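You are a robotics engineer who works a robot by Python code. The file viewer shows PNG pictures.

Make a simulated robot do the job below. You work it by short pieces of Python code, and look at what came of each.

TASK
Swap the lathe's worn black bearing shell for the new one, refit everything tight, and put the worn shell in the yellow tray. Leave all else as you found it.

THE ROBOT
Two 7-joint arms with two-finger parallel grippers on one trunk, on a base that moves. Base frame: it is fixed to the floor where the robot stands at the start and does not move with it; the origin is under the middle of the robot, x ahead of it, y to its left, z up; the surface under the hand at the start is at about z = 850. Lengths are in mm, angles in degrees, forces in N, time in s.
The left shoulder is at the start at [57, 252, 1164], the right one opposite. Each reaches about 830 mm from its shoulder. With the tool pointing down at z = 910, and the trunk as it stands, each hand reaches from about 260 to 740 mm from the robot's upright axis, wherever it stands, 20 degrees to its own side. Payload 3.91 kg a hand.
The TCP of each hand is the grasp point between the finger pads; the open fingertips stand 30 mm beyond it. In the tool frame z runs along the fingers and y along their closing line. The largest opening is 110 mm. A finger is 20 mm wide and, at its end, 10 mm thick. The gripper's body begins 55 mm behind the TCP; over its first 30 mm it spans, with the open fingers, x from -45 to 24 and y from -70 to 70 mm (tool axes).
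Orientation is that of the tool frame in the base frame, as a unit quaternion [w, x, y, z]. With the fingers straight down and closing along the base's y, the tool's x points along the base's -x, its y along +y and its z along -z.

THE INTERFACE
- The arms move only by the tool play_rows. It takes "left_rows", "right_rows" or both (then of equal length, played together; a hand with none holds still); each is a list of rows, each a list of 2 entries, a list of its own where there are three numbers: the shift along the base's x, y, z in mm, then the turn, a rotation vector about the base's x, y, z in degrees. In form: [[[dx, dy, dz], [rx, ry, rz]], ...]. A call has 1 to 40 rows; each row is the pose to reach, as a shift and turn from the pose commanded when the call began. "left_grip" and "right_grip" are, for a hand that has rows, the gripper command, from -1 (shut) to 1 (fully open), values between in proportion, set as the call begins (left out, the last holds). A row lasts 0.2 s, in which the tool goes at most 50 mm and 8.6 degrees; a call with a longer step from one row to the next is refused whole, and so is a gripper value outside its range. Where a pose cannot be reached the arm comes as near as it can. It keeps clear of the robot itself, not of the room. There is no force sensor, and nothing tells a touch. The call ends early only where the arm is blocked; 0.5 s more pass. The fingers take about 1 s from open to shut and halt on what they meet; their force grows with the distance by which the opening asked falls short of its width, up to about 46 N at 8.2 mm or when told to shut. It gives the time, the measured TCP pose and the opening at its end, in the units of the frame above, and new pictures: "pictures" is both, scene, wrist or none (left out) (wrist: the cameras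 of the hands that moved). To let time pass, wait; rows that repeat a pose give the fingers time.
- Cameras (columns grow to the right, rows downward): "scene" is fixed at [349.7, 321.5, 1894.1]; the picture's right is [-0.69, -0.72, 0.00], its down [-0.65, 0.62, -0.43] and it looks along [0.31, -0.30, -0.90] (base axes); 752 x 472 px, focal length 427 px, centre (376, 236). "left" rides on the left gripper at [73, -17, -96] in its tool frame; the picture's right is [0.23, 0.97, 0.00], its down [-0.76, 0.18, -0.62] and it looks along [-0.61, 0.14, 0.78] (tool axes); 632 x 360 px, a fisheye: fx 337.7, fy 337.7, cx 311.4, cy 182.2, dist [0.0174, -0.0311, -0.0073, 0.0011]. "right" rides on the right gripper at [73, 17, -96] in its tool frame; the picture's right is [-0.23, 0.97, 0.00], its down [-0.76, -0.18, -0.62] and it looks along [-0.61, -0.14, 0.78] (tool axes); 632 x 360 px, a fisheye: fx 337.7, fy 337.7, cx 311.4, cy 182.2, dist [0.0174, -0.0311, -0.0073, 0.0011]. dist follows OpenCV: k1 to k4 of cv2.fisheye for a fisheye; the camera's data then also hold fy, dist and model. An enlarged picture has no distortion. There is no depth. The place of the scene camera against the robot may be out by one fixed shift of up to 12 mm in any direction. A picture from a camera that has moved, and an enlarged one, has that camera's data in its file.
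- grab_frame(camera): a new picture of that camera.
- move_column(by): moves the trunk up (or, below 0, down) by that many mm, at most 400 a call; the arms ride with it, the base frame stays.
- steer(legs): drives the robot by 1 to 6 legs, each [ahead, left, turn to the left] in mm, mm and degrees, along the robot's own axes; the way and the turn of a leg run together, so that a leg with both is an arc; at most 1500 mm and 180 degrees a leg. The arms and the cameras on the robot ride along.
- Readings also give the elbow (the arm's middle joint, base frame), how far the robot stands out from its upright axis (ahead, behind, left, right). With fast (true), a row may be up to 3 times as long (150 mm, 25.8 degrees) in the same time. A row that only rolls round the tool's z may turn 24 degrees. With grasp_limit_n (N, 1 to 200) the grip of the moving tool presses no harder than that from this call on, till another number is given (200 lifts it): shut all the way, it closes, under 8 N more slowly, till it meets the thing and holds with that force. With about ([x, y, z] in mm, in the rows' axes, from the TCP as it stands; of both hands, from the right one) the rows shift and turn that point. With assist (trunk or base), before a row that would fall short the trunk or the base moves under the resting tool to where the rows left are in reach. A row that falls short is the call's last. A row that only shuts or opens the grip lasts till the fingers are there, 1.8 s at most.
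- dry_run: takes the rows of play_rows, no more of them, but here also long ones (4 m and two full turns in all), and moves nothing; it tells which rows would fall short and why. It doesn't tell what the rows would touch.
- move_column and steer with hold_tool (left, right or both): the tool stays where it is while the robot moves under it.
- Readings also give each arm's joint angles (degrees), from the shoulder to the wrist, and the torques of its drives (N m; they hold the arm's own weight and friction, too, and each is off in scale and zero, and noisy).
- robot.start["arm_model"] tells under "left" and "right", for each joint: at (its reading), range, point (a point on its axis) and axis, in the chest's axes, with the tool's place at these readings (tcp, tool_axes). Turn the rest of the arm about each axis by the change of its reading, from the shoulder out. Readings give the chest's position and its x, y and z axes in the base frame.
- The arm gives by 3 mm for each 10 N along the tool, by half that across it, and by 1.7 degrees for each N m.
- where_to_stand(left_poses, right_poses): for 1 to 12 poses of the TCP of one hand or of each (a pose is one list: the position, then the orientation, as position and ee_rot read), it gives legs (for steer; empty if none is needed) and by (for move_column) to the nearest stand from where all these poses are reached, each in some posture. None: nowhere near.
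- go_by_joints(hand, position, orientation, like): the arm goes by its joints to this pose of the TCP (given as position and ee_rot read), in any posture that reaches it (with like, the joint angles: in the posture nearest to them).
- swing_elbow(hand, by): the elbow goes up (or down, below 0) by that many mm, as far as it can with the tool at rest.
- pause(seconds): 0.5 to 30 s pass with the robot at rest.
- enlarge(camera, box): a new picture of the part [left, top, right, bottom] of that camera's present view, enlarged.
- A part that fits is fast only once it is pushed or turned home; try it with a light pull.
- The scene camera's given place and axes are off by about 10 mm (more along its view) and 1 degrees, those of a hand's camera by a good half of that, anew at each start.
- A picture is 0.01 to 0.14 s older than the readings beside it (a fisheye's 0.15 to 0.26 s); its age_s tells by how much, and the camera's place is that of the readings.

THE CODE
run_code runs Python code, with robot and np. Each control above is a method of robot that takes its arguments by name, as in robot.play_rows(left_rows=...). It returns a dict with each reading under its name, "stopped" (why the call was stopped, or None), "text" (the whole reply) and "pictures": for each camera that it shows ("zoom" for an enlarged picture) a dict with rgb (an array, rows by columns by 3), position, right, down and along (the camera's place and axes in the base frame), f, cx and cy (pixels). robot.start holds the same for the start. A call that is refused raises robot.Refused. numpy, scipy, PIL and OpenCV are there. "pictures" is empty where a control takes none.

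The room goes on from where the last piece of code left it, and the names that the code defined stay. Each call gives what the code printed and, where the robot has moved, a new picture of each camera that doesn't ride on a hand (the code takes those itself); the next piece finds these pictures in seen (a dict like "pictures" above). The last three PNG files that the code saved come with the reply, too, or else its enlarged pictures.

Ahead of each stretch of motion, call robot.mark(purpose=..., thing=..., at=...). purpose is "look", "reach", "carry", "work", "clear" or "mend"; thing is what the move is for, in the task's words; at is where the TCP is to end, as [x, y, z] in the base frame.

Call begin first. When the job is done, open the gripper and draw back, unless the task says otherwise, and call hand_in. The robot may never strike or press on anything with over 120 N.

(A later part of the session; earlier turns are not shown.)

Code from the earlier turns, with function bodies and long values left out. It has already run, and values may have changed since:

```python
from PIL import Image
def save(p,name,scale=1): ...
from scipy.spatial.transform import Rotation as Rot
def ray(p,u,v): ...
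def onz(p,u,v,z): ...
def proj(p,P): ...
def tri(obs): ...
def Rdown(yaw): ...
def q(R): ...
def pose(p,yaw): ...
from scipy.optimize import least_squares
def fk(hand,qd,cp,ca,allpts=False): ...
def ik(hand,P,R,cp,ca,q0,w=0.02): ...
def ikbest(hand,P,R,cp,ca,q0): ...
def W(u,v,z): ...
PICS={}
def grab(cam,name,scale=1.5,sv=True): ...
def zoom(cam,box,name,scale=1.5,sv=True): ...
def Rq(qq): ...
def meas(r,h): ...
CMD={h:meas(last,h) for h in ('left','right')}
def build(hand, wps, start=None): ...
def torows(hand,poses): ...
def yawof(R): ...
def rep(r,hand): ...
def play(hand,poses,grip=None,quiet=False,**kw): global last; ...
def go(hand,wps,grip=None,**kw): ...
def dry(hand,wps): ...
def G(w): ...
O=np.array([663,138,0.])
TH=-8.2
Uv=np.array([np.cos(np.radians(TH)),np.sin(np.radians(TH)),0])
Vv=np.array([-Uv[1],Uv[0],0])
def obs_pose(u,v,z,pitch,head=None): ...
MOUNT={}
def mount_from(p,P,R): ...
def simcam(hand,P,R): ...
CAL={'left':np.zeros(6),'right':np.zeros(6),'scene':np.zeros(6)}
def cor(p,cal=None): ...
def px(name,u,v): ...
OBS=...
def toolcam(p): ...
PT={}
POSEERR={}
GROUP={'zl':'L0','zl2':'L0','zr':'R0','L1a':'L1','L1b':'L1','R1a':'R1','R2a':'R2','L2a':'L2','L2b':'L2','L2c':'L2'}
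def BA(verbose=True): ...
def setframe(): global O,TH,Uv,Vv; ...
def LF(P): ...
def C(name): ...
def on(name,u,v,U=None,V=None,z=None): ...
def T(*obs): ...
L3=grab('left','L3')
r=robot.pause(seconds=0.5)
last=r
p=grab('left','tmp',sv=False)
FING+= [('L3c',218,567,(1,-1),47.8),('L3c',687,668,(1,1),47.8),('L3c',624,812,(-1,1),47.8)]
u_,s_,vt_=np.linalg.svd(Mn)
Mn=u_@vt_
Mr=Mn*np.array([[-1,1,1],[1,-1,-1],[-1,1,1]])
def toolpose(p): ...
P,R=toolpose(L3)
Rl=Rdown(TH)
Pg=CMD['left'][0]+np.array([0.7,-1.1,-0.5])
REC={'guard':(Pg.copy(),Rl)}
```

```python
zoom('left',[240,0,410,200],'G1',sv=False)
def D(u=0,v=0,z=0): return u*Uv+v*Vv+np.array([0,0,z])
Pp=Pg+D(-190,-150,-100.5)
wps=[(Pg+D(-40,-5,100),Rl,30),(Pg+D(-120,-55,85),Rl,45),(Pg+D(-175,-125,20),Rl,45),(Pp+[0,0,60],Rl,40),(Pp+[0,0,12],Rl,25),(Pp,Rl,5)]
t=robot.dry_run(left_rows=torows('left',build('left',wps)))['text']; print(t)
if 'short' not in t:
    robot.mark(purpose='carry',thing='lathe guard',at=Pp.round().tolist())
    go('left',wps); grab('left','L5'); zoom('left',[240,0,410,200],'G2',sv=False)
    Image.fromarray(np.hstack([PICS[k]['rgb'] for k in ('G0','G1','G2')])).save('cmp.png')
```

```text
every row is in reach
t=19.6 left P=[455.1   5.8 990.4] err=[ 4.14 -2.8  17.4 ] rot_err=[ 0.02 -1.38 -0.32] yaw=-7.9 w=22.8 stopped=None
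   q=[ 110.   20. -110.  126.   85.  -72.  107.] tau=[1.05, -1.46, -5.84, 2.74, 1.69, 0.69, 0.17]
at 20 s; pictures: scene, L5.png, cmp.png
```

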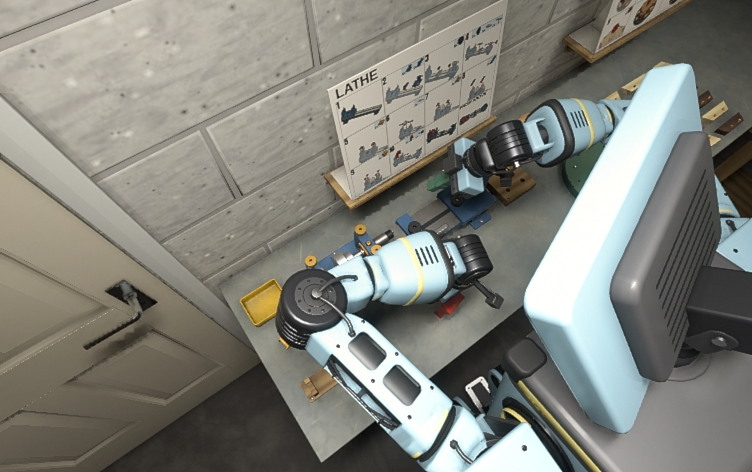

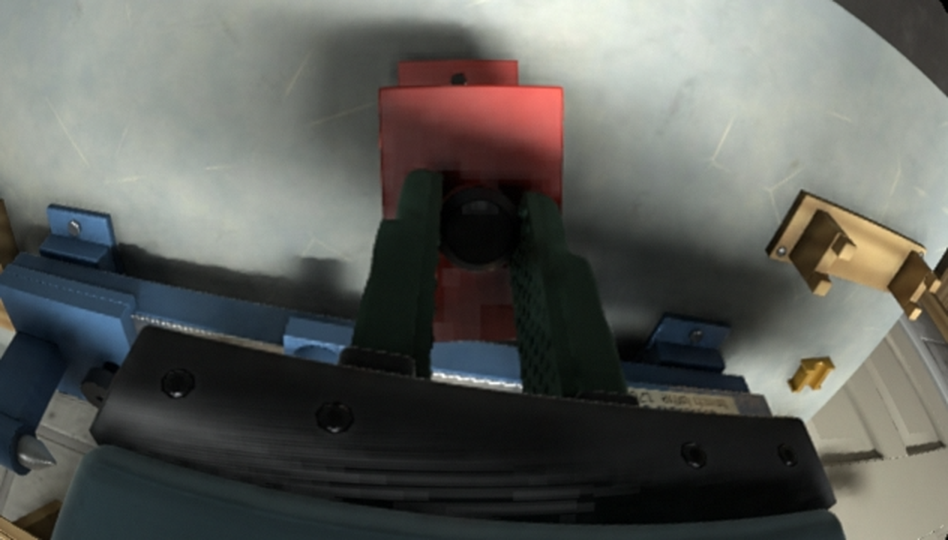

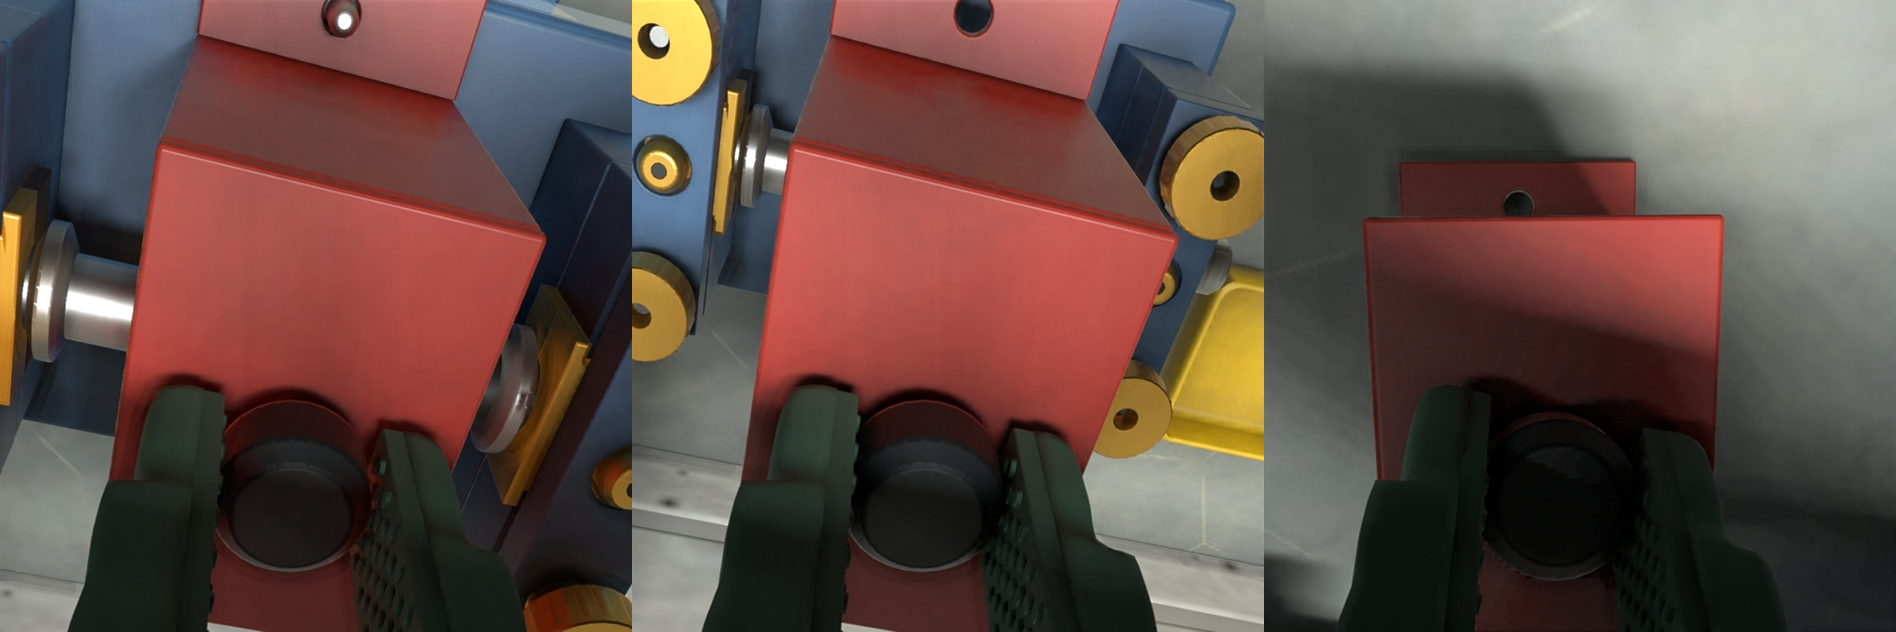

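```python
robot.mark(purpose='mend',thing='lathe guard',at=(Pp+[0,0,20]).round().tolist())
go('left',[(Pp+[0,0,20],Rl,10)])
zoom('left',[240,0,410,200],'G3'); zoom('right',[405,60,555,215],'R5a'); zoom('scene',[420,260,510,335],'S5')
```

```text
t=20.5 left P=[449.6   9.1 993. ] err=[-1.36  0.5   0.  ] rot_err=[-0.12 -0.11 -0.32] yaw=-7.9 w=22.6 stopped=None
   q=[ 110.   21. -109.  126.   86.  -72.  106.] tau=[16.25, 1.27, 7.35, 0.06, 0.01, -0.17, -0.08]
at 20 s; pictures: scene, G3.png, R5a.png, S5.png
```

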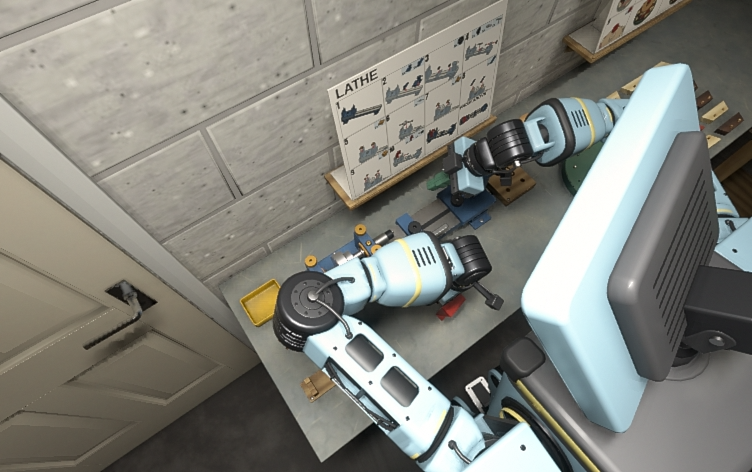

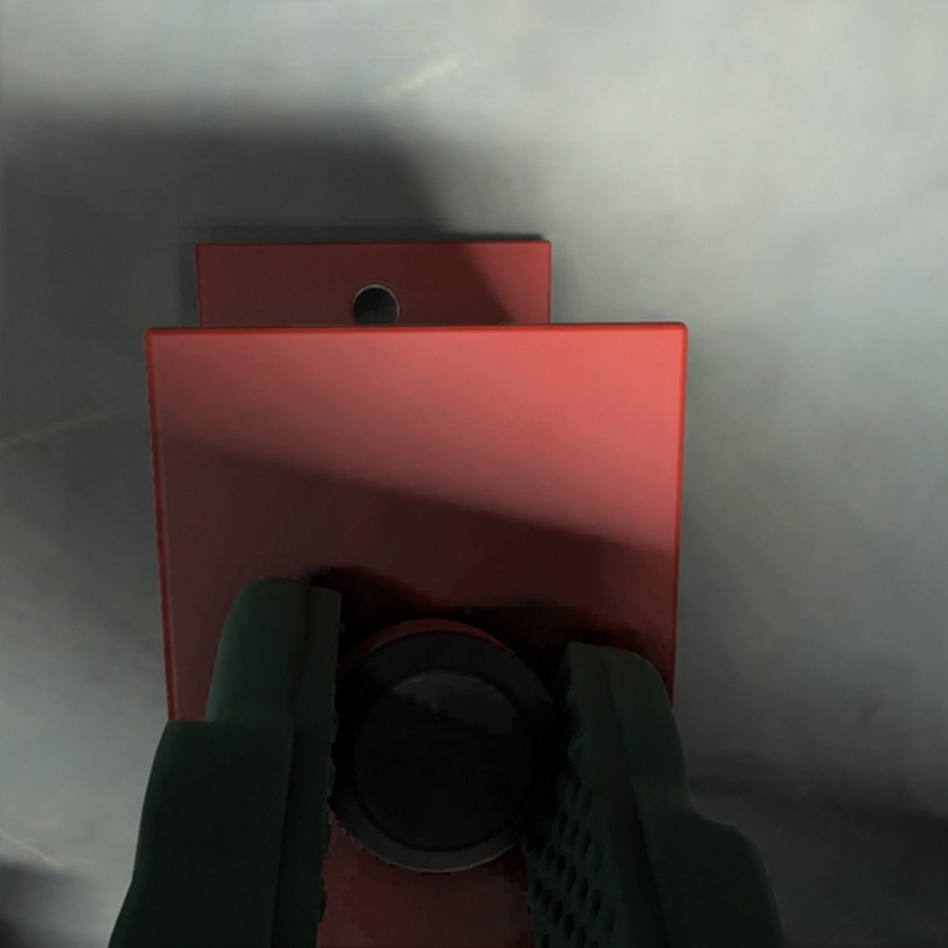

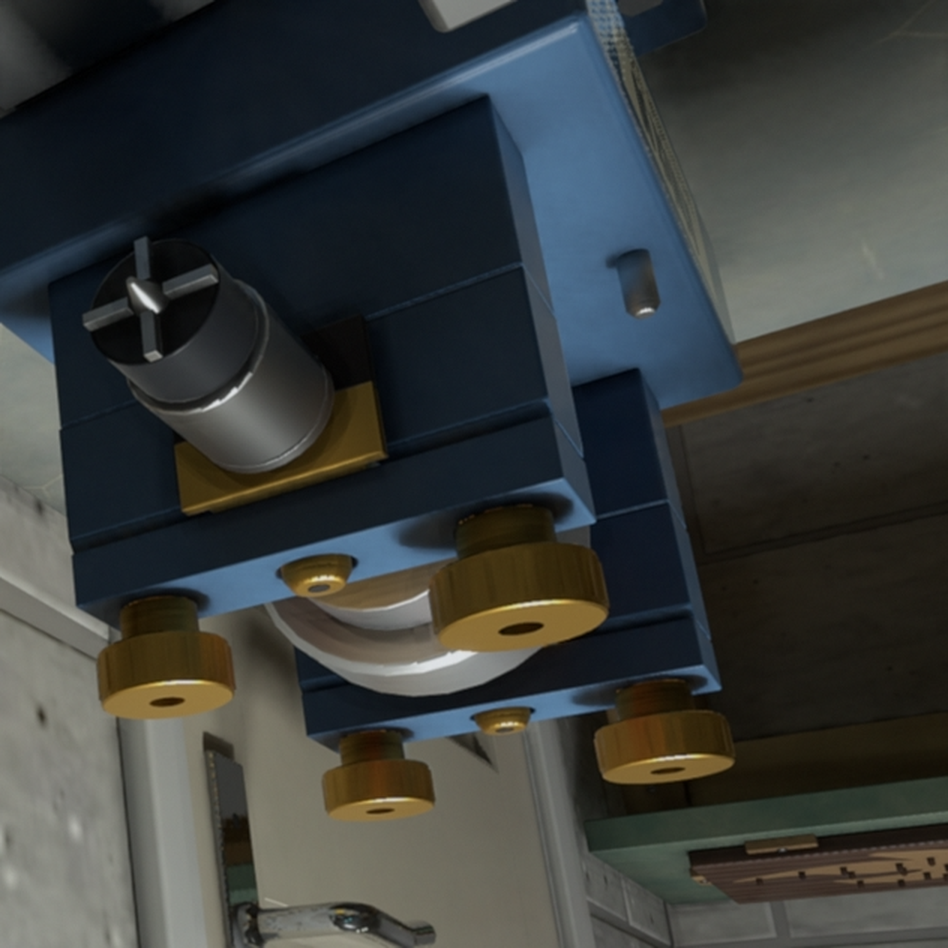

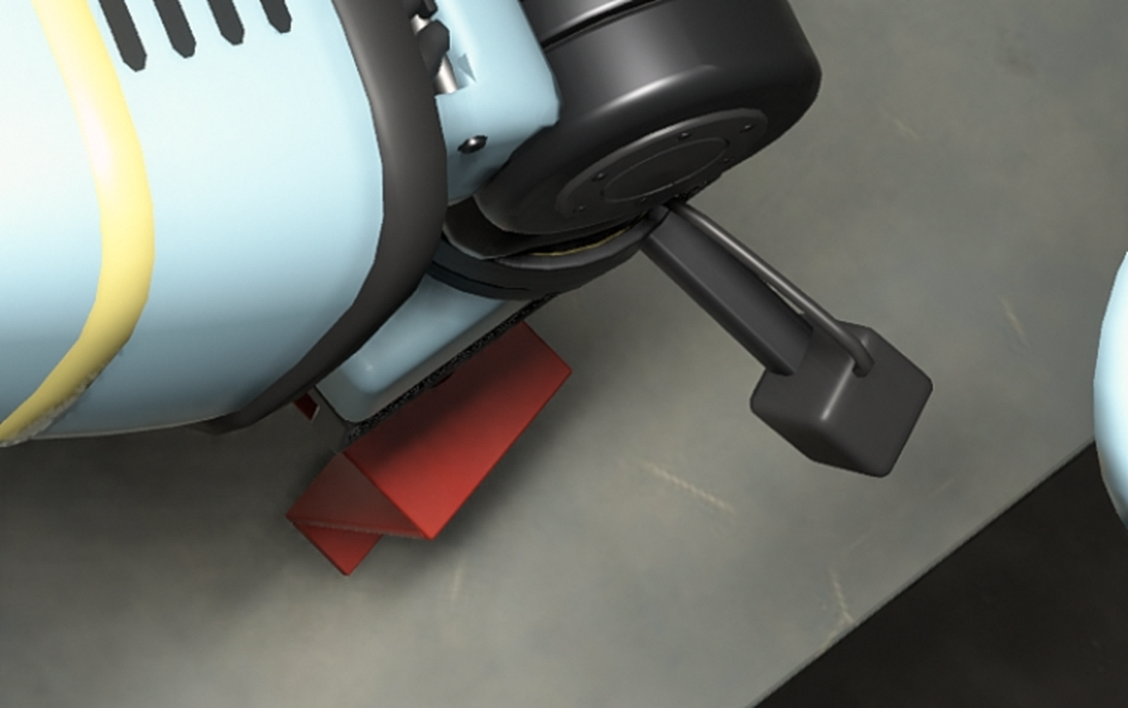

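```python
def fitpose(model,obs,x0,show=True):
    def f(x):
        R=Rot.from_rotvec(np.radians(x[3:])); res=[]
        for n,d in obs.items():
            ks=list(d); res.append((np.atleast_2d(proj(C(n),R.apply([model[k] for k in ks])+x[:3]))-np.array([px(n,*d[k]) for k in ks])).ravel())
        return np.concatenate(res)
    s=least_squares(f,x0)
    if show: print('res',s.fun.round(1))
    return s.x[:3],Rot.from_rotvec(np.radians(s.x[3:]))
GM=dict(g1=(-40.5,-27.6,88.3),g2=(-40.5,27.6,88.3),f1=(-60,-27.6,3.3),f2=(-60,27.6,3.3),h=(-50.6,0,3.3),k=(0,0,109.7))
Pgd,Rgd=fitpose(GM,{'G3':dict(g1=(148,333),g2=(686,325),f1=(196,244),f2=(550,241),h=(376,306),k=(442,762))},np.r_[470,10,870,0,-15,0.])
print(Pgd,Rgd.as_euler('ZYX',degrees=True))
for p_ in [(-60,-27.6,0),(-60,27.6,0),(60,-27.6,0),(60,27.6,0),(0,0,109.7)]: print(Rgd.apply(p_)+Pgd)
print(proj(C('S5'),Rgd.apply([GM[k] for k in('g2','g1','f2')])+Pgd)*1.5)
```

```text
res [-0.7 -0.2 -0.3  0.6  0.3 -0.3  0.1 -0.3  0.   0.5  0.7 -0.3]
[491.41   6.14 877.33] [  6.5  -22.09  -4.2 ]
[438.53 -27.58 856.64]
[433.81  27.29 852.89]
[549.01 -15.   901.77]
[544.29  39.87 898.02]
[449.63   9.47 978.71]
[[428.24 540.31]
 [568.74 371.61]
 [348.29 575.43]]
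at 20 s; pictures: none, as the robot has not moved
```

```python
ZT=851.0
Pc,Rc=CMD['left']
Rd=Rot.from_euler('z',TH,degrees=True); Pd=np.array([455,8,ZT])
dR=Rd*Rgd.inv(); R2_=dR*Rc; P2_=Pd+dR.apply(Pc-Pgd); print(P2_)
wps=[(P2_+[0,0,14],R2_,10,6),(P2_+[0,0,1],R2_,4.5)]
t=robot.dry_run(left_rows=torows('left',build('left',wps)))['text']; print(t)
if 'short' not in t:
    robot.mark(purpose='mend',thing='lathe guard',at=P2_.round().tolist())
    go('left',wps); grab('left','L6'); zoom('scene',[420,260,510,335],'S6')
```

```text
[461.2    5.21 973.37]
every row is in reach
t=22.4 left P=[461.    5.4 974.6] err=[-0.2   0.19  0.23] rot_err=[0.02 0.08 0.07] yaw=-20.6 w=22.6 stopped=None
   q=[ 102.   20. -107.  108.  108.  -79.   72.] tau=[18.54, 0.16, 7.51, 0.2, 0.32, -0.06, 0.03]
at 22 s; pictures: scene, L6.png, S6.png
```

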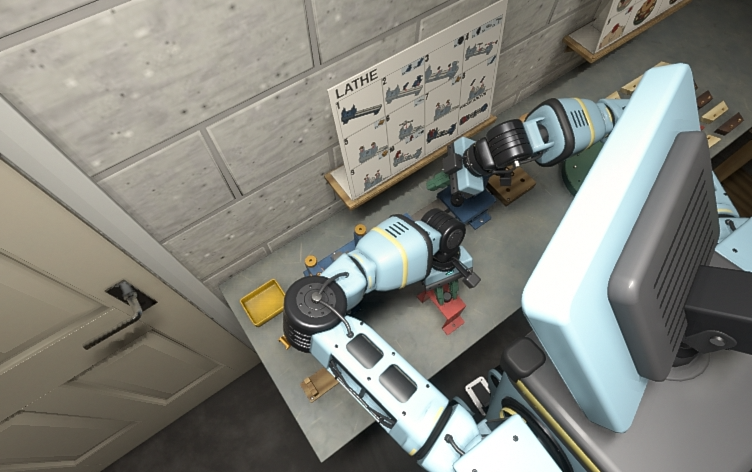

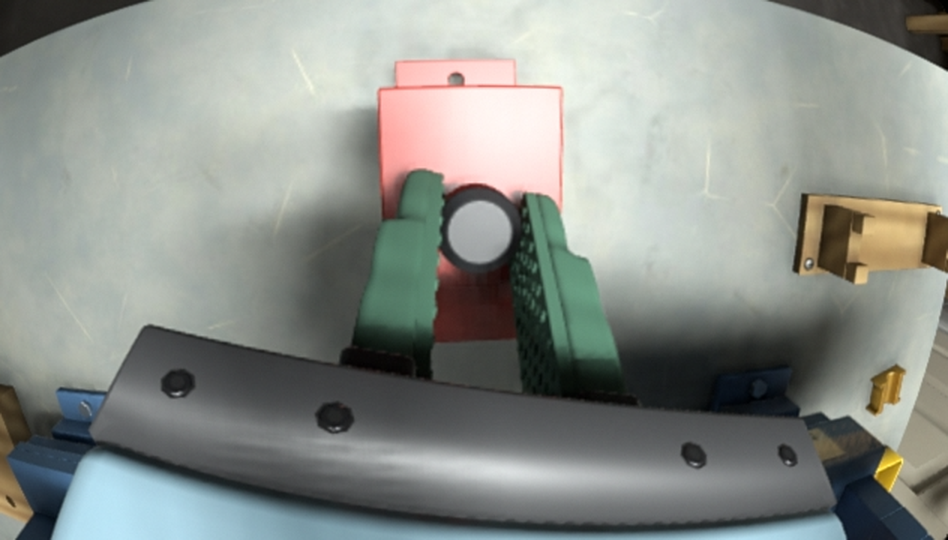

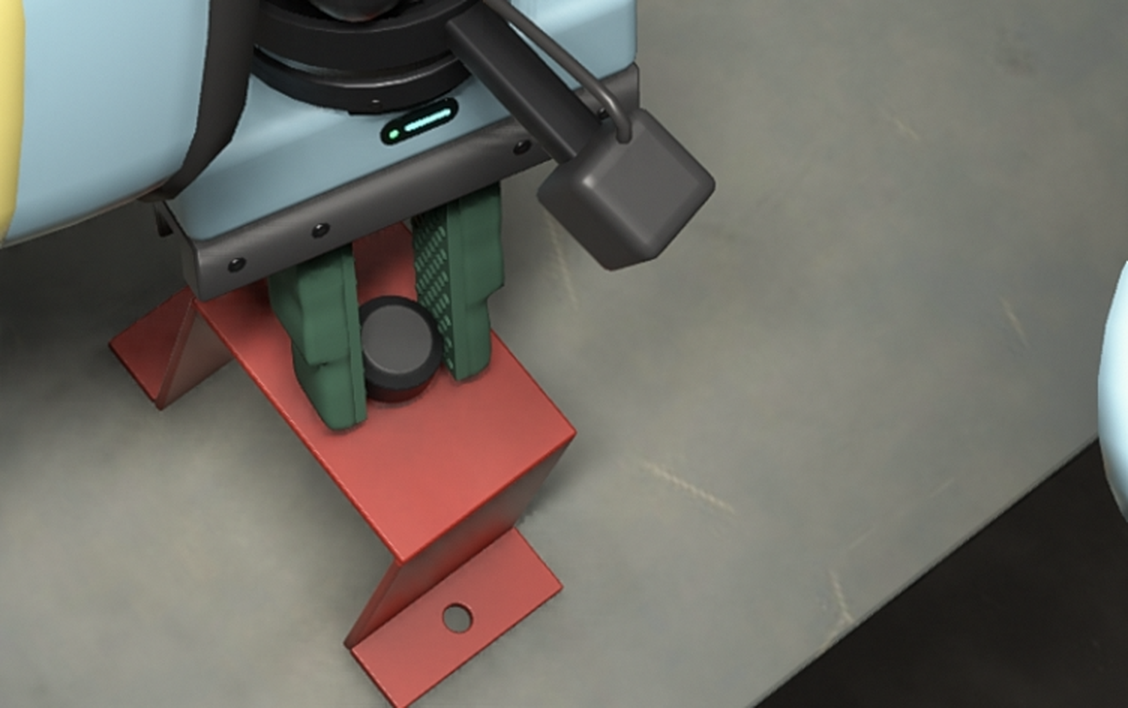

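```python
for n in ('zl2',): GROUP[n]='L0'
print('board bottom',T(('z4',541,481),('zl2',607,314)),'grid',T(('z4',518,193),('zl2',336,602)),'shelf',T(('z4',522,573),('zl2',670,267)))
def Y(p): return Rdown(TH+p)
OFF=np.array([0.9,0.6,0.8])   # landmark frame minus command frame
def Wc(u,v,z): return W(u,v,z)-OFF
NUT={k:np.array([PT[k][0],PT[k][1],0])-OFF*[1,1,0] for k in ('n1','n2','n3','n4')}
ZN=1064.3
Pc,Rc=CMD['left']
wps=[(Pc+[8,0,35],Rdown(-21)*Rot.from_rotvec([0,0,0]),25,8.3),(W(-140,-120,1075),Y(-60),45,23),(NUT['n4']+D(-25,-10,1112),Y(-150),45,23),(NUT['n4']+[0,0,1100],Y(-200),45,23),(NUT['n4']+[0,0,ZN],Y(-200),15),(NUT['n4']+[0,0,ZN],Y(-60),15,23),(NUT['n4']+[0,0,ZN],Y(95),15,23)]
dry('left',wps)
```

```text
board bottom (array([  98.01,  -89.29, 1054.48]), [0.27, 0.27]) grid (array([ 114.01,  -99.83, 1148.02]), [0.16, 0.16]) shelf (array([  87.42,  -76.55, 1037.87]), [0.6, 0.6])
every row is in reach
at 22 s; pictures: scene
```

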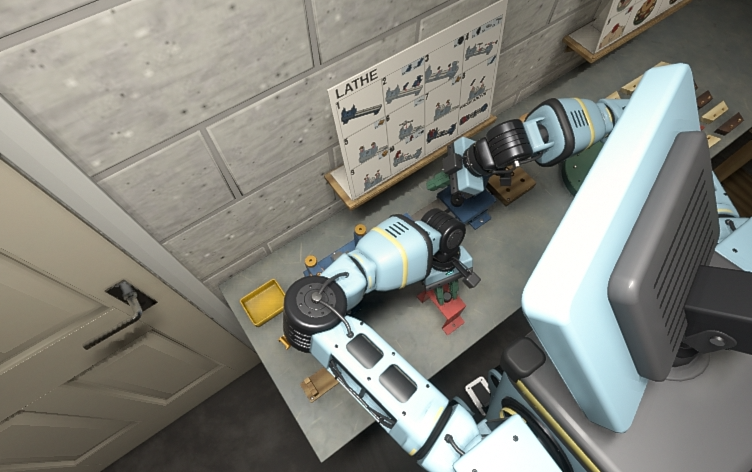

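```python
robot.mark(purpose='clear',thing='lathe guard',at=(Pc+[8,0,35]).round().tolist())
play('left',[(Pc,Rc)],grip=G(40),quiet=True)
REC['guard_park']=Pd.copy()
robot.mark(purpose='reach',thing='near right cap nut',at=(NUT['n4']+[0,0,ZN]).round().tolist())
wps=[(Pc+[8,0,35],Rdown(-21),25,8.3),(W(-140,-120,1075),Y(-60),45,23),(NUT['n4']+D(-25,-10,1112),Y(-150),45,23),(NUT['n4']+[0,0,1100],Y(-200),45,23),(NUT['n4']+[0,0,ZN],Y(-200),13)]
go('left',wps)
grab('left','L7'); zoom('right',[450,120,540,210],'R7a')
```

```text
Traceback (most recent call last):
  File "code36", line 7, in <module>
    go('left',wps)
    ~~^^^^^^^^^^^^
  File "code15", line 41, in go
    def go(hand,wps,grip=None,**kw): return play(hand,build(hand,wps),grip,**kw)
                                            ~~~~^^^^^^^^^^^^^^^^^^^^^^^^^^^^^^^^
  File "code15", line 36, in play
    r=robot.play_rows(**a,**kw); last=r; LOG.append(r)
Refused: row 4 steps farther than a row can; nothing moved
at 23 s; pictures: scene
```

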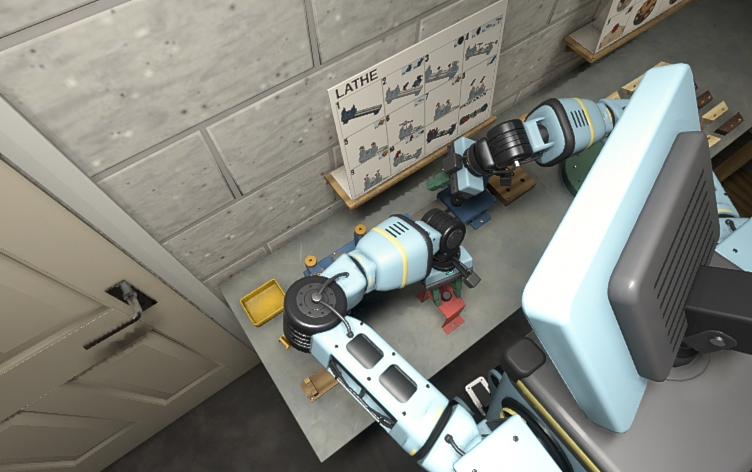

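```python
robot.mark(purpose='clear',thing='lathe guard',at=(Pc+[8,0,45]).round().tolist())
go('left',[(Pc+[8,0,45],Rdown(-21),25,8.3)],quiet=True)
robot.mark(purpose='reach',thing='near right cap nut',at=(NUT['n4']+[0,0,ZN]).round().tolist())
wps=[(W(-140,-120,1080),Y(-60),40,20),(NUT['n4']+D(-25,-10,1112),Y(-140),40,20),(NUT['n4']+[0,0,1102],Y(-190),40,20),(NUT['n4']+[0,0,1092],Y(-200),40,20),(NUT['n4']+[0,0,ZN],Y(-200),10)]
try: go('left',wps); print('normal ok')
except robot.Refused as ex: print(ex); go('left',wps,fast=True)
grab('left','L7'); zoom('right',[450,120,540,210],'R7a')
```

```text
row 1 steps farther than a row can; nothing moved
t=27.3 left P=[ 620.7   72.4 1064.1] err=[ 0.62  0.46 -0.2 ] rot_err=[-0.25 -0.06 -0.07] yaw=152.3 w=40.6 stopped=None
   q=[ 107.   35.  -95.  104.   94.  -87. -130.] tau=[17.96, 0.08, 7.46, -0.72, -0.16, 0.1, 0.03]
at 27 s; pictures: scene, L7.png, R7a.png
```

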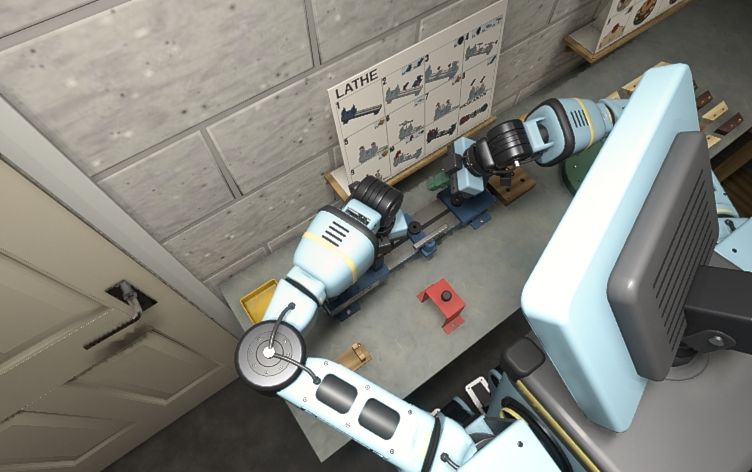

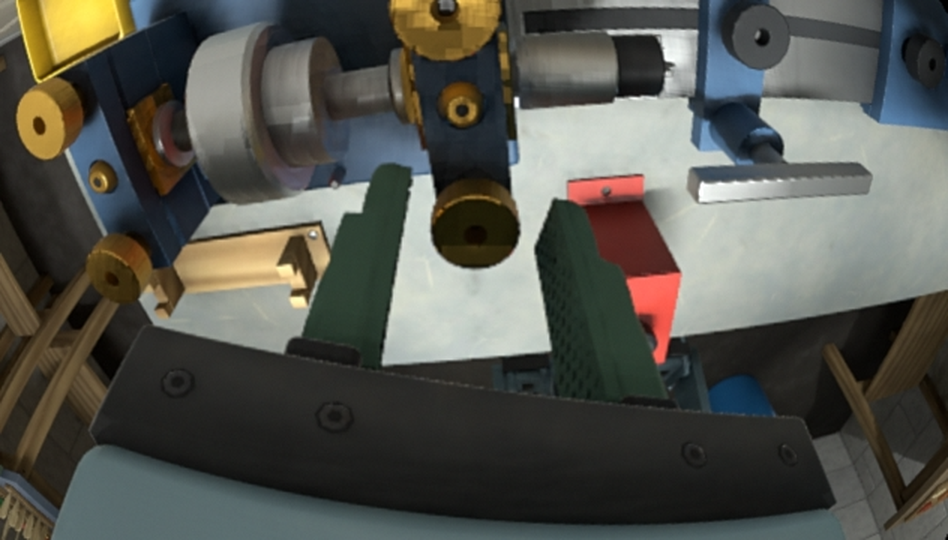

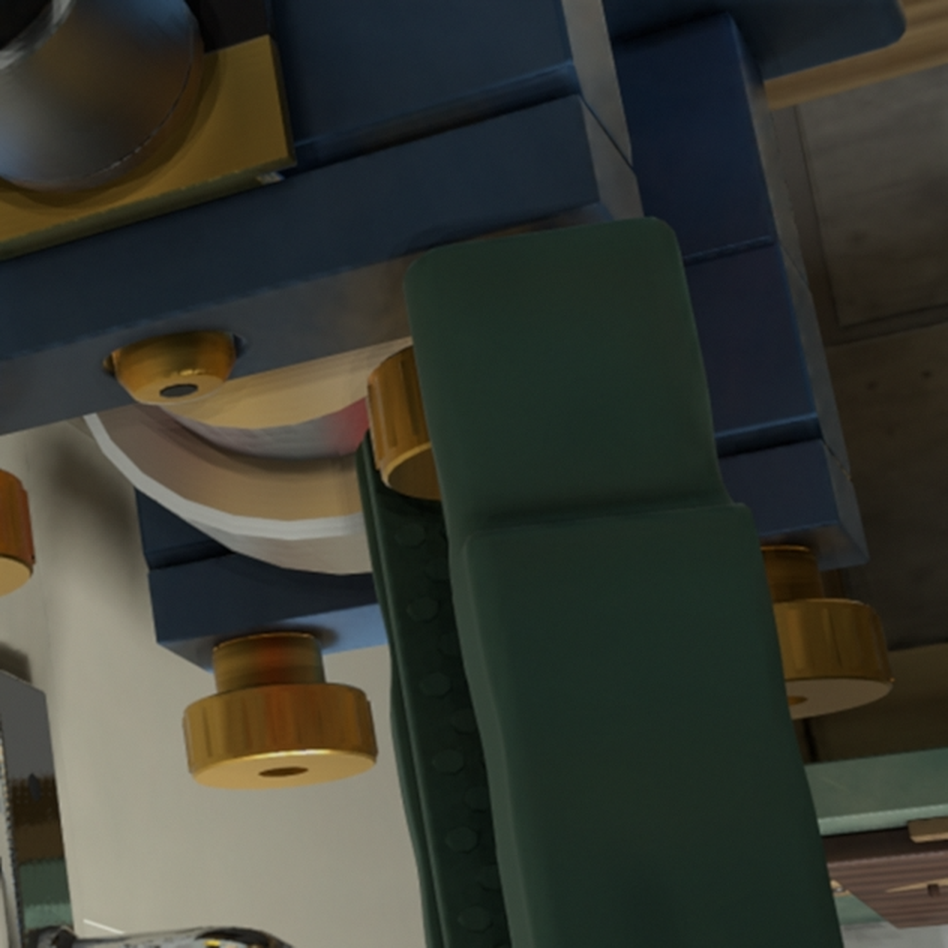

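```python
NB=[262,100,372,210]
zoom('left',[240,0,400,190],'L7a'); zoom('left',[0,40,170,210],'L7b'); zoom('left',NB,'L7c')
for n in ('L7a','L7b','L7c'): GROUP[n]='L7'
P,R=toolpose(PICS['L7']); print(P,CMD['left'][0])
```

```text
[ 621.12   71.7  1063.96] [ 620.08   71.94 1064.3 ]
at 27 s; pictures: L7a.png, L7b.png, L7c.png
```

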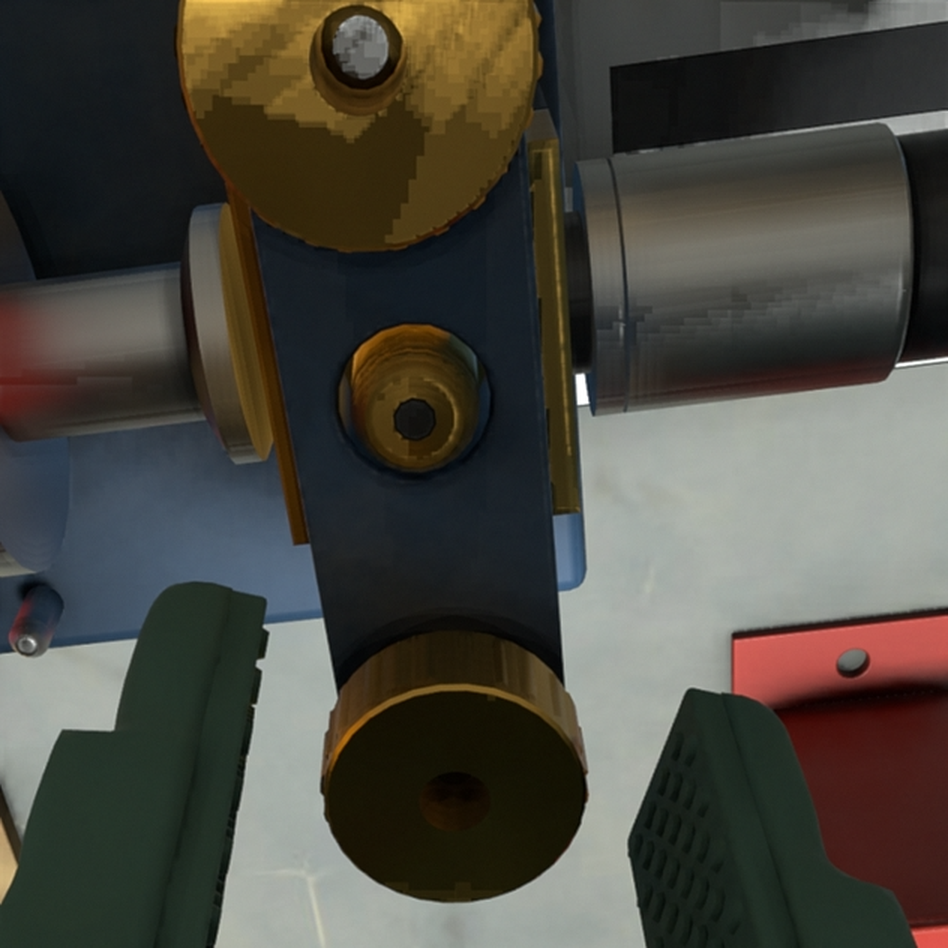

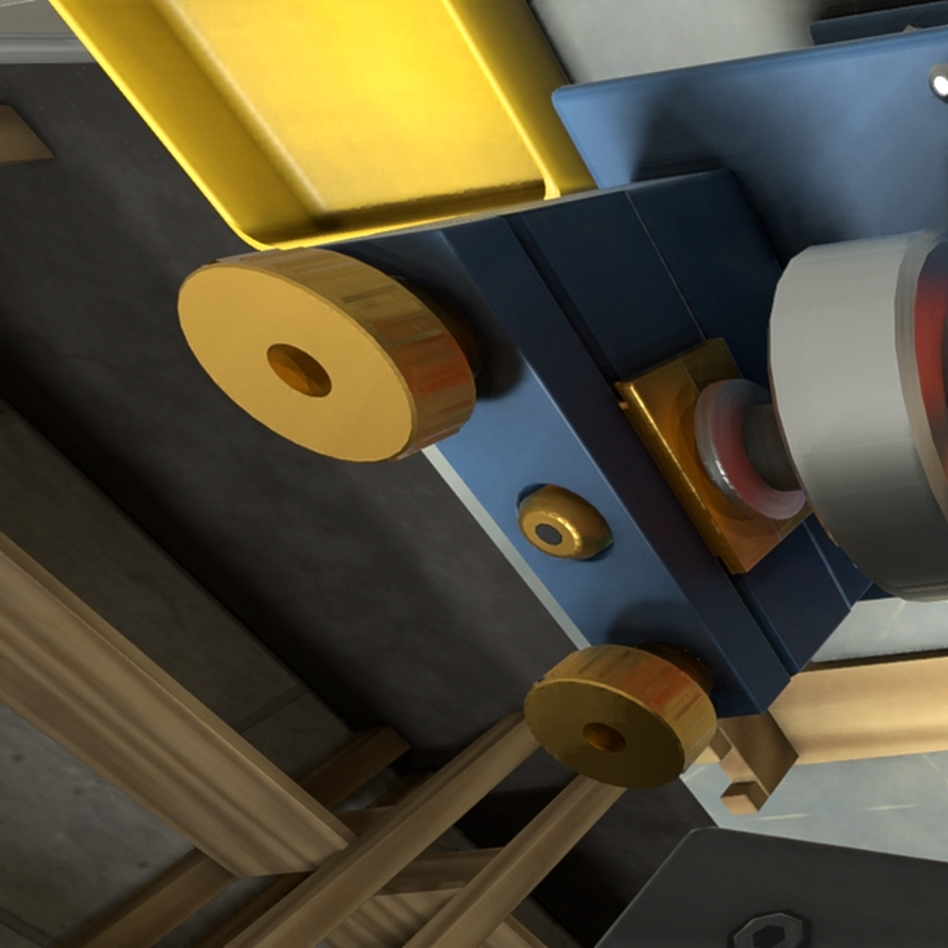

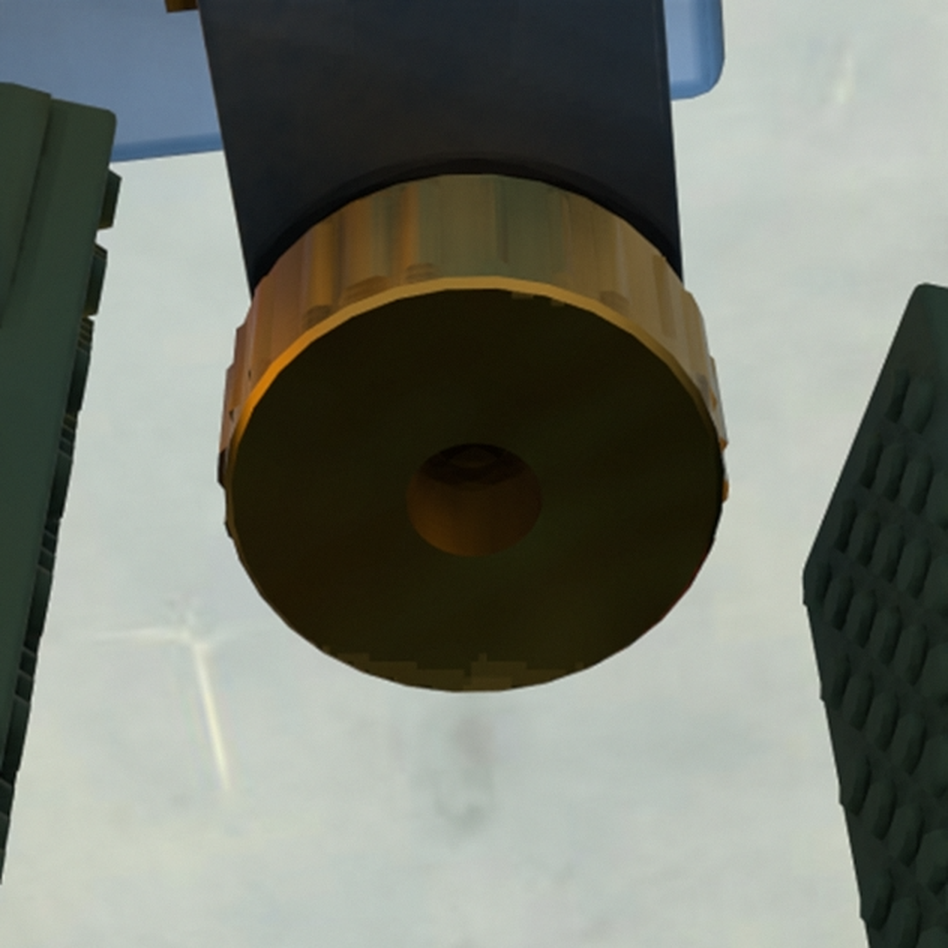

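```python
OBS['L7a']=dict(n3=(362,45),oilR=(415,419),pin=(27,645))
OBS['L7b']=dict(n1=(299,370),oilL=(548,534),n2=(604,737))
OBS['L7c']=dict(n4=(474,500))
import inspect
def BA(verbose=True,sp=0.8,sr=0.13):
    names=sorted({k for d in OBS.values() for k in d})
    for k in names:
        if k not in PT: PT[k]=tri([(cor(PICS[n]),*px(n,*d[k])) for n,d in OBS.items() if k in d])[0]
    groups=sorted({GROUP.get(n,n) for n in OBS if PICS[n]['cam']!='scene'})
    x0=np.r_[CAL['left'],CAL['right'],CAL['scene'],9.5,30,np.zeros(6*len(groups)),np.concatenate([PT[k] for k in names])]
    ng=len(groups)
    def f(x,show=False):
        cal={'left':x[:6],'right':x[6:12],'scene':x[12:18]}; a,zt=x[18:20]; ge=x[20:20+6*ng].reshape(-1,6); P=dict(zip(names,x[20+6*ng:].reshape(-1,3))); res=[]
        for n,d in OBS.items():
            p=PICS[n]; c=dict(cal)
            if p['cam']!='scene': c[p['cam']]=cal[p['cam']]+ge[groups.index(GROUP.get(n,n))]
            pc=cor(p,c); ks=list(d)
            e=np.atleast_2d(proj(pc,[P[k] for k in ks]))-np.array([px(n,*d[k]) for k in ks]); res.append(e.ravel()/1.0)
            if show: print(n,{k:np.round(ee,1).tolist() for k,ee in zip(ks,e)})
        for n,u,v,(sx,sy),w in FING:
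            e=proj(cor(toolcam(PICS[n]),cal),[sx*a,sy*(w/2+0.4),zt])-np.array(px(n,u,v)); res.append(e/3)
            if show: print(n,e)
        res+= [x[:3]/4,x[3:6]/0.5,x[6:9]/4,x[9:12]/0.5,x[12:15]/8,x[15:18]/1,[(a-9.7)/1,(zt-30)/0.5],(ge/[sp,sp,sp,sr,sr,sr]).ravel()]
        return np.concatenate(res)
    s=least_squares(f,x0,loss='soft_l1',f_scale=2); x=s.x
    CAL.update(left=x[:6],right=x[6:12],scene=x[12:18]); PT.update(zip(names,x[20+6*ng:].reshape(-1,3)))
    POSEERR.update(zip(groups,x[20:20+6*ng].reshape(-1,6)))
    cov=np.linalg.inv(s.jac.T@s.jac); sd=np.sqrt(np.diag(cov))
    if verbose: f(x,True); print('pose errs',POSEERR)
    print('CAL',CAL,'sd',sd[:12],x[18:20])
BA(); setframe(); print(O,TH)
for k in PT: print(k,PT[k],LF(PT[k]))
def truetool(name):
    p=C(name); tc=cor(toolcam(PICS[name]))
    A=np.array([p['right'],p['down'],p['along']]).T; M=np.array([tc['right'],tc['down'],tc['along']]).T
    Rm=A@np.linalg.inv(M); return p['position']-Rm@tc['position'],Rot.from_matrix(Rm)
for n,c in [('L2a',[622.1,204.5,1170]),('L3a',[658.4,133.3,1074]),('L7a',CMD['left'][0])]:
    P,R=truetool(n); print(n,P,P-np.array(c),yawof(R),R.as_matrix()[:2,2]*57.3)
P,R=truetool('L7c'); print('nut in tool',R.inv().apply(PT['n4']-P))
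```

```text
z2 {'n1': [-0.6, 0.8], 'n2': [-0.1, -0.5], 'n3': [0.2, -0.3], 'n4': [-0.4, -1.4], 'oilL': [0.5, 0.9], 'oilR': [0.7, 1.0], 'knob': [-0.2, -0.4], 'pin': [-0.4, 1.0], 'bolt': [0.5, -0.0]}
zl {'n4': [0.2, -0.7], 'n3': [0.3, -0.8], 'oilR': [-0.7, 1.9]}
zr {'pin': [-0.4, 0.4], 'bolt': [0.6, -0.4]}
L1a {'n4': [0.2, -0.4], 'n3': [0.4, -0.2], 'oilR': [-0.1, 1.2], 'pin': [-0.8, 0.1], 'bolt': [0.6, -0.6], 'g1': [0.4, 0.4]}
R1a {'n2': [0.0, -0.6], 'n1': [-0.1, -0.7], 'oilL': [-0.5, -0.3], 'pin': [0.8, 0.5], 'bolt': [0.1, 0.1], 'g2': [-0.1, 1.0], 'scr': [0.0, 0.5]}
R2a {'n4': [1.3, 0.2], 'n3': [-2.7, -0.4], 'oilR': [0.2, 0.4], 'pin': [-0.3, -0.6], 'n2': [-0.1, 0.2], 'n1': [1.1, 0.3], 'g1': [0.1, 0.0], 'g2': [-0.6, -0.4]}
L2a {'n4': [0.0, -0.0], 'oilR': [0.3, -0.5], 'knob': [0.6, -0.8], 'pin': [-0.1, -0.1], 'g1': [0.1, 1.2]}
L2b {'n2': [0.5, -1.1], 'n1': [-0.9, 0.1], 'oilL': [0.3, -0.3], 'knob': [-0.5, 0.2], 'pin': [-0.1, -0.7], 'bolt': [-0.4, 0.5], 'g2': [-0.7, 1.6]}
L1b {'s1': [-0.1, 0.8], 's2': [0.0, 0.1], 's3': [-0.2, -0.2], 's4': [0.4, 0.2], 'scr': [-0.4, -1.3]}
L2c {'s1': [0.5, 0.2], 's2': [-0.0, 0.3], 's3': [0.5, 0.2], 's4': [-1.3, 0.4], 'scr': [1.1, -0.8]}
z3 {'scr': [-0.6, -0.6], 'bolt': [0.2, -0.7]}
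L3a {'n4': [0.1, 0.4], 'n3': [-0.5, 0.6], 'oilR': [0.5, -0.6], 'g1': [-0.4, 0.3]}
L3b {'n2': [-0.5, 0.5], 'oilL': [-0.3, 0.7], 'g2': [0.6, -0.2], 's1': [-0.3, -1.0], 's2': [-0.0, -0.4], 's3': [-0.2, 0.0], 's4': [0.4, -0.6], 'scr': [-0.3, 1.5]}
L3c {'pin': [0.5, 0.6], 'knob': [-0.0, 0.2], 'g1': [0.2, -1.3], 'g2': [0.2, -1.1]}
L7a {'n3': [-0.4, 0.7], 'oilR': [0.3, -0.6], 'pin': [0.2, 0.1]}
L7b {'n1': [-0.1, -0.5], 'oilL': [-0.1, 0.2], 'n2': [-0.2, 0.3]}
L7c {'n4': [0.2, -0.1]}
FL [0.13 0.07]
FL [ 0.23 -0.51]
FR [0.57 1.1 ]
FR [-0.58  0.29]
L3c [ 0.95 -0.55]
L3c [-2.43 -2.11]
L3c [-0.7  -0.08]
pose errs {'L0': array([-0.25, -0.02, -0.17, -0.01, -0.08,  0.01]), 'L1': array([ 0.58,  0.31,  0.68,  0.03,  0.2 , -0.07]), 'L2': array([-0.3 ,  0.  ,  0.78, -0.06,  0.01,  0.09]), 'R0': array([ 0.12,  0.04, -0.16,  0.01,  0.08,  0.02]), 'R1': array([ 0.16,  0.2 ,  0.6 , -0.07, -0.05,  0.04]), 'R2': array([-0.43, -0.43, -0.49,  0.06, -0.02, -0.08]), 'L3': array([ 0.42, -0.58, -1.8 ,  0.06,  0.  , -0.04]), 'L7': array([-0.12,  0.43, -0.4 , -0.01, -0.06, -0.03])}
CAL {'left': array([-3.32, -1.13, -3.61,  0.2 ,  0.17, -0.01]), 'right': array([-3.57, -5.49, -1.8 ,  0.13, -0.01, -0.31]), 'scene': array([-4.94,  6.32, -4.65,  0.42, -0.25, -0.62])} sd [0.36 0.44 0.46 0.11 0.12 0.08 1.32 1.3  1.48 0.16 0.16 0.16] [ 9.7  29.86]
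[659.8  132.69   0.  ] -7.473994967458312
bolt [605.73 180.26 861.7 ] [-59.8   40.13 861.7 ]
g1 [ 616.14  110.9  1039.44] [ -40.45  -27.29 1039.44]
g2 [ 623.3   165.61 1039.08] [ -40.48   27.89 1039.08]
knob [ 659.38  132.77 1060.85] [  -0.42    0.02 1060.85]
n1 [ 698.94  192.88 1046.53] [  30.98   64.77 1046.53]
n2 [ 637.56  201.31 1046.43] [ -30.98   65.14 1046.43]
n3 [ 682.32   63.97 1046.12] [  31.26  -65.21 1046.12]
n4 [ 620.39   72.61 1046.53] [ -31.26  -64.7  1046.53]
oilL [ 668.22  197.05 1030.72] [  -0.02   64.9  1030.72]
oilR [ 651.05   68.43 1030.54] [  -0.32  -64.85 1030.54]
pin [609.14 139.62 963.55] [-51.13   0.28 963.55]
s1 [642.36 314.33 862.6 ] [-40.92 177.82 862.6 ]
s2 [639.6  349.52 862.5 ] [-48.23 212.36 862.5 ]
s3 [672.27 316.07 863.23] [-11.49 183.44 863.23]
s4 [669.89 351.84 862.84] [-18.5  218.6  862.84]
scr [669.53 306.27 850.39] [-12.93 173.37 850.39]
L2a [ 623.23  204.51 1170.06] [1.13 0.01 0.06] -8.396263164874275 [-0.01 -0.23]
L3a [ 658.61  134.12 1075.67] [0.21 0.82 1.67] -7.928716607195383 [ 0.03 -0.01]
L7a [ 621.07   71.97 1064.55] [0.99 0.03 0.25] 152.19877412117248 [ 0.13 -0.18]
nut in tool [-0.97 -0.27 18.02]
at 27 s; pictures: none, as the robot has not moved
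```

```python
IDEAL=dict(n1=(31,65),n2=(-31,65),n3=(31,-65),n4=(-31,-65))
O=np.array([659.65,132.8,0]); TH=-7.56
Uv=np.array([np.cos(np.radians(TH)),np.sin(np.radians(TH)),0]); Vv=np.array([-Uv[1],Uv[0],0])
OFF=np.array([0.8,0.2,0.5])
NUT={k:Wc(*IDEAL[k],0)*[1,1,0] for k in IDEAL}; print(NUT, [LF(PT[k]) for k in IDEAL])
PSI=[-200]
def roll(p0,p1,P0,P1=None,step=23.5,first=None):
    n=int(np.ceil(abs(p1-p0)/step)); ps=np.linspace(p0,p1,n+1)[1:]
    if first: 
        sg=np.sign(p1-p0); pre=p0+sg*np.cumsum(first); n=int(np.ceil(abs(p1-pre[-1])/step)); ps=np.r_[pre,np.linspace(pre[-1],p1,n+1)[1:]]
    P1=P0 if P1 is None else P1
    return [(P0+(P1-P0)*(p-p0)/(p1-p0),Y(p)) for p in ps]
Pn=NUT['n4']+[0,0,ZN]
robot.mark(purpose='work',thing='near right cap nut',at=Pn.round().tolist())
play('left',[(Pn,Y(-200))],grip=-1)
zoom('left',NB,'N0',sv=False)
try: play('left',roll(-200,92,Pn,Pn+[0,0,1.0],first=[6,12])); print('rise allowed')
except robot.Refused as ex: print(ex); play('left',roll(-200,92,Pn,first=[6,12]))
zoom('left',NB,'N1',sv=False); Image.fromarray(np.hstack([PICS[k]['rgb'] for k in ('N0','N1')])).save('cmp.png')
zoom('right',[450,120,540,210],'R8a')
```

```text
{'n1': array([698.13, 192.96,  -0.  ]), 'n2': array([636.67, 201.11,  -0.  ]), 'n3': array([681.03,  64.09,  -0.  ]), 'n4': array([619.57,  72.24,  -0.  ])} [array([  31.04,   64.73, 1046.53]), array([ -30.91,   65.01, 1046.43]), array([  31.52,  -65.25, 1046.12]), array([ -31.  ,  -64.84, 1046.53])]
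t=27.8 left P=[ 620.8   72.8 1063.7] err=[ 1.23  0.56 -0.6 ] rot_err=[-0.14 -0.08 -0.1 ] yaw=152.3 w=22.4 stopped=None
   q=[ 107.   35.  -95.  104.   94.  -87. -130.] tau=[18.45, 0.38, 7.79, -0.82, -0.08, 0.16, -0.13]
t=31.1 left P=[ 620.6   71.6 1066. ] err=[ 1.03 -0.64  0.7 ] rot_err=[-0.16  0.01  0.05] yaw=84.5 w=22.1 stopped=None
   q=[ 116.   34. -106.  104.  100.  -80.  161.] tau=[19.87, 0.53, 8.27, -2.89, -0.59, -0.35, 0.02]
rise allowed
at 31 s; pictures: scene, cmp.png, R8a.png
```

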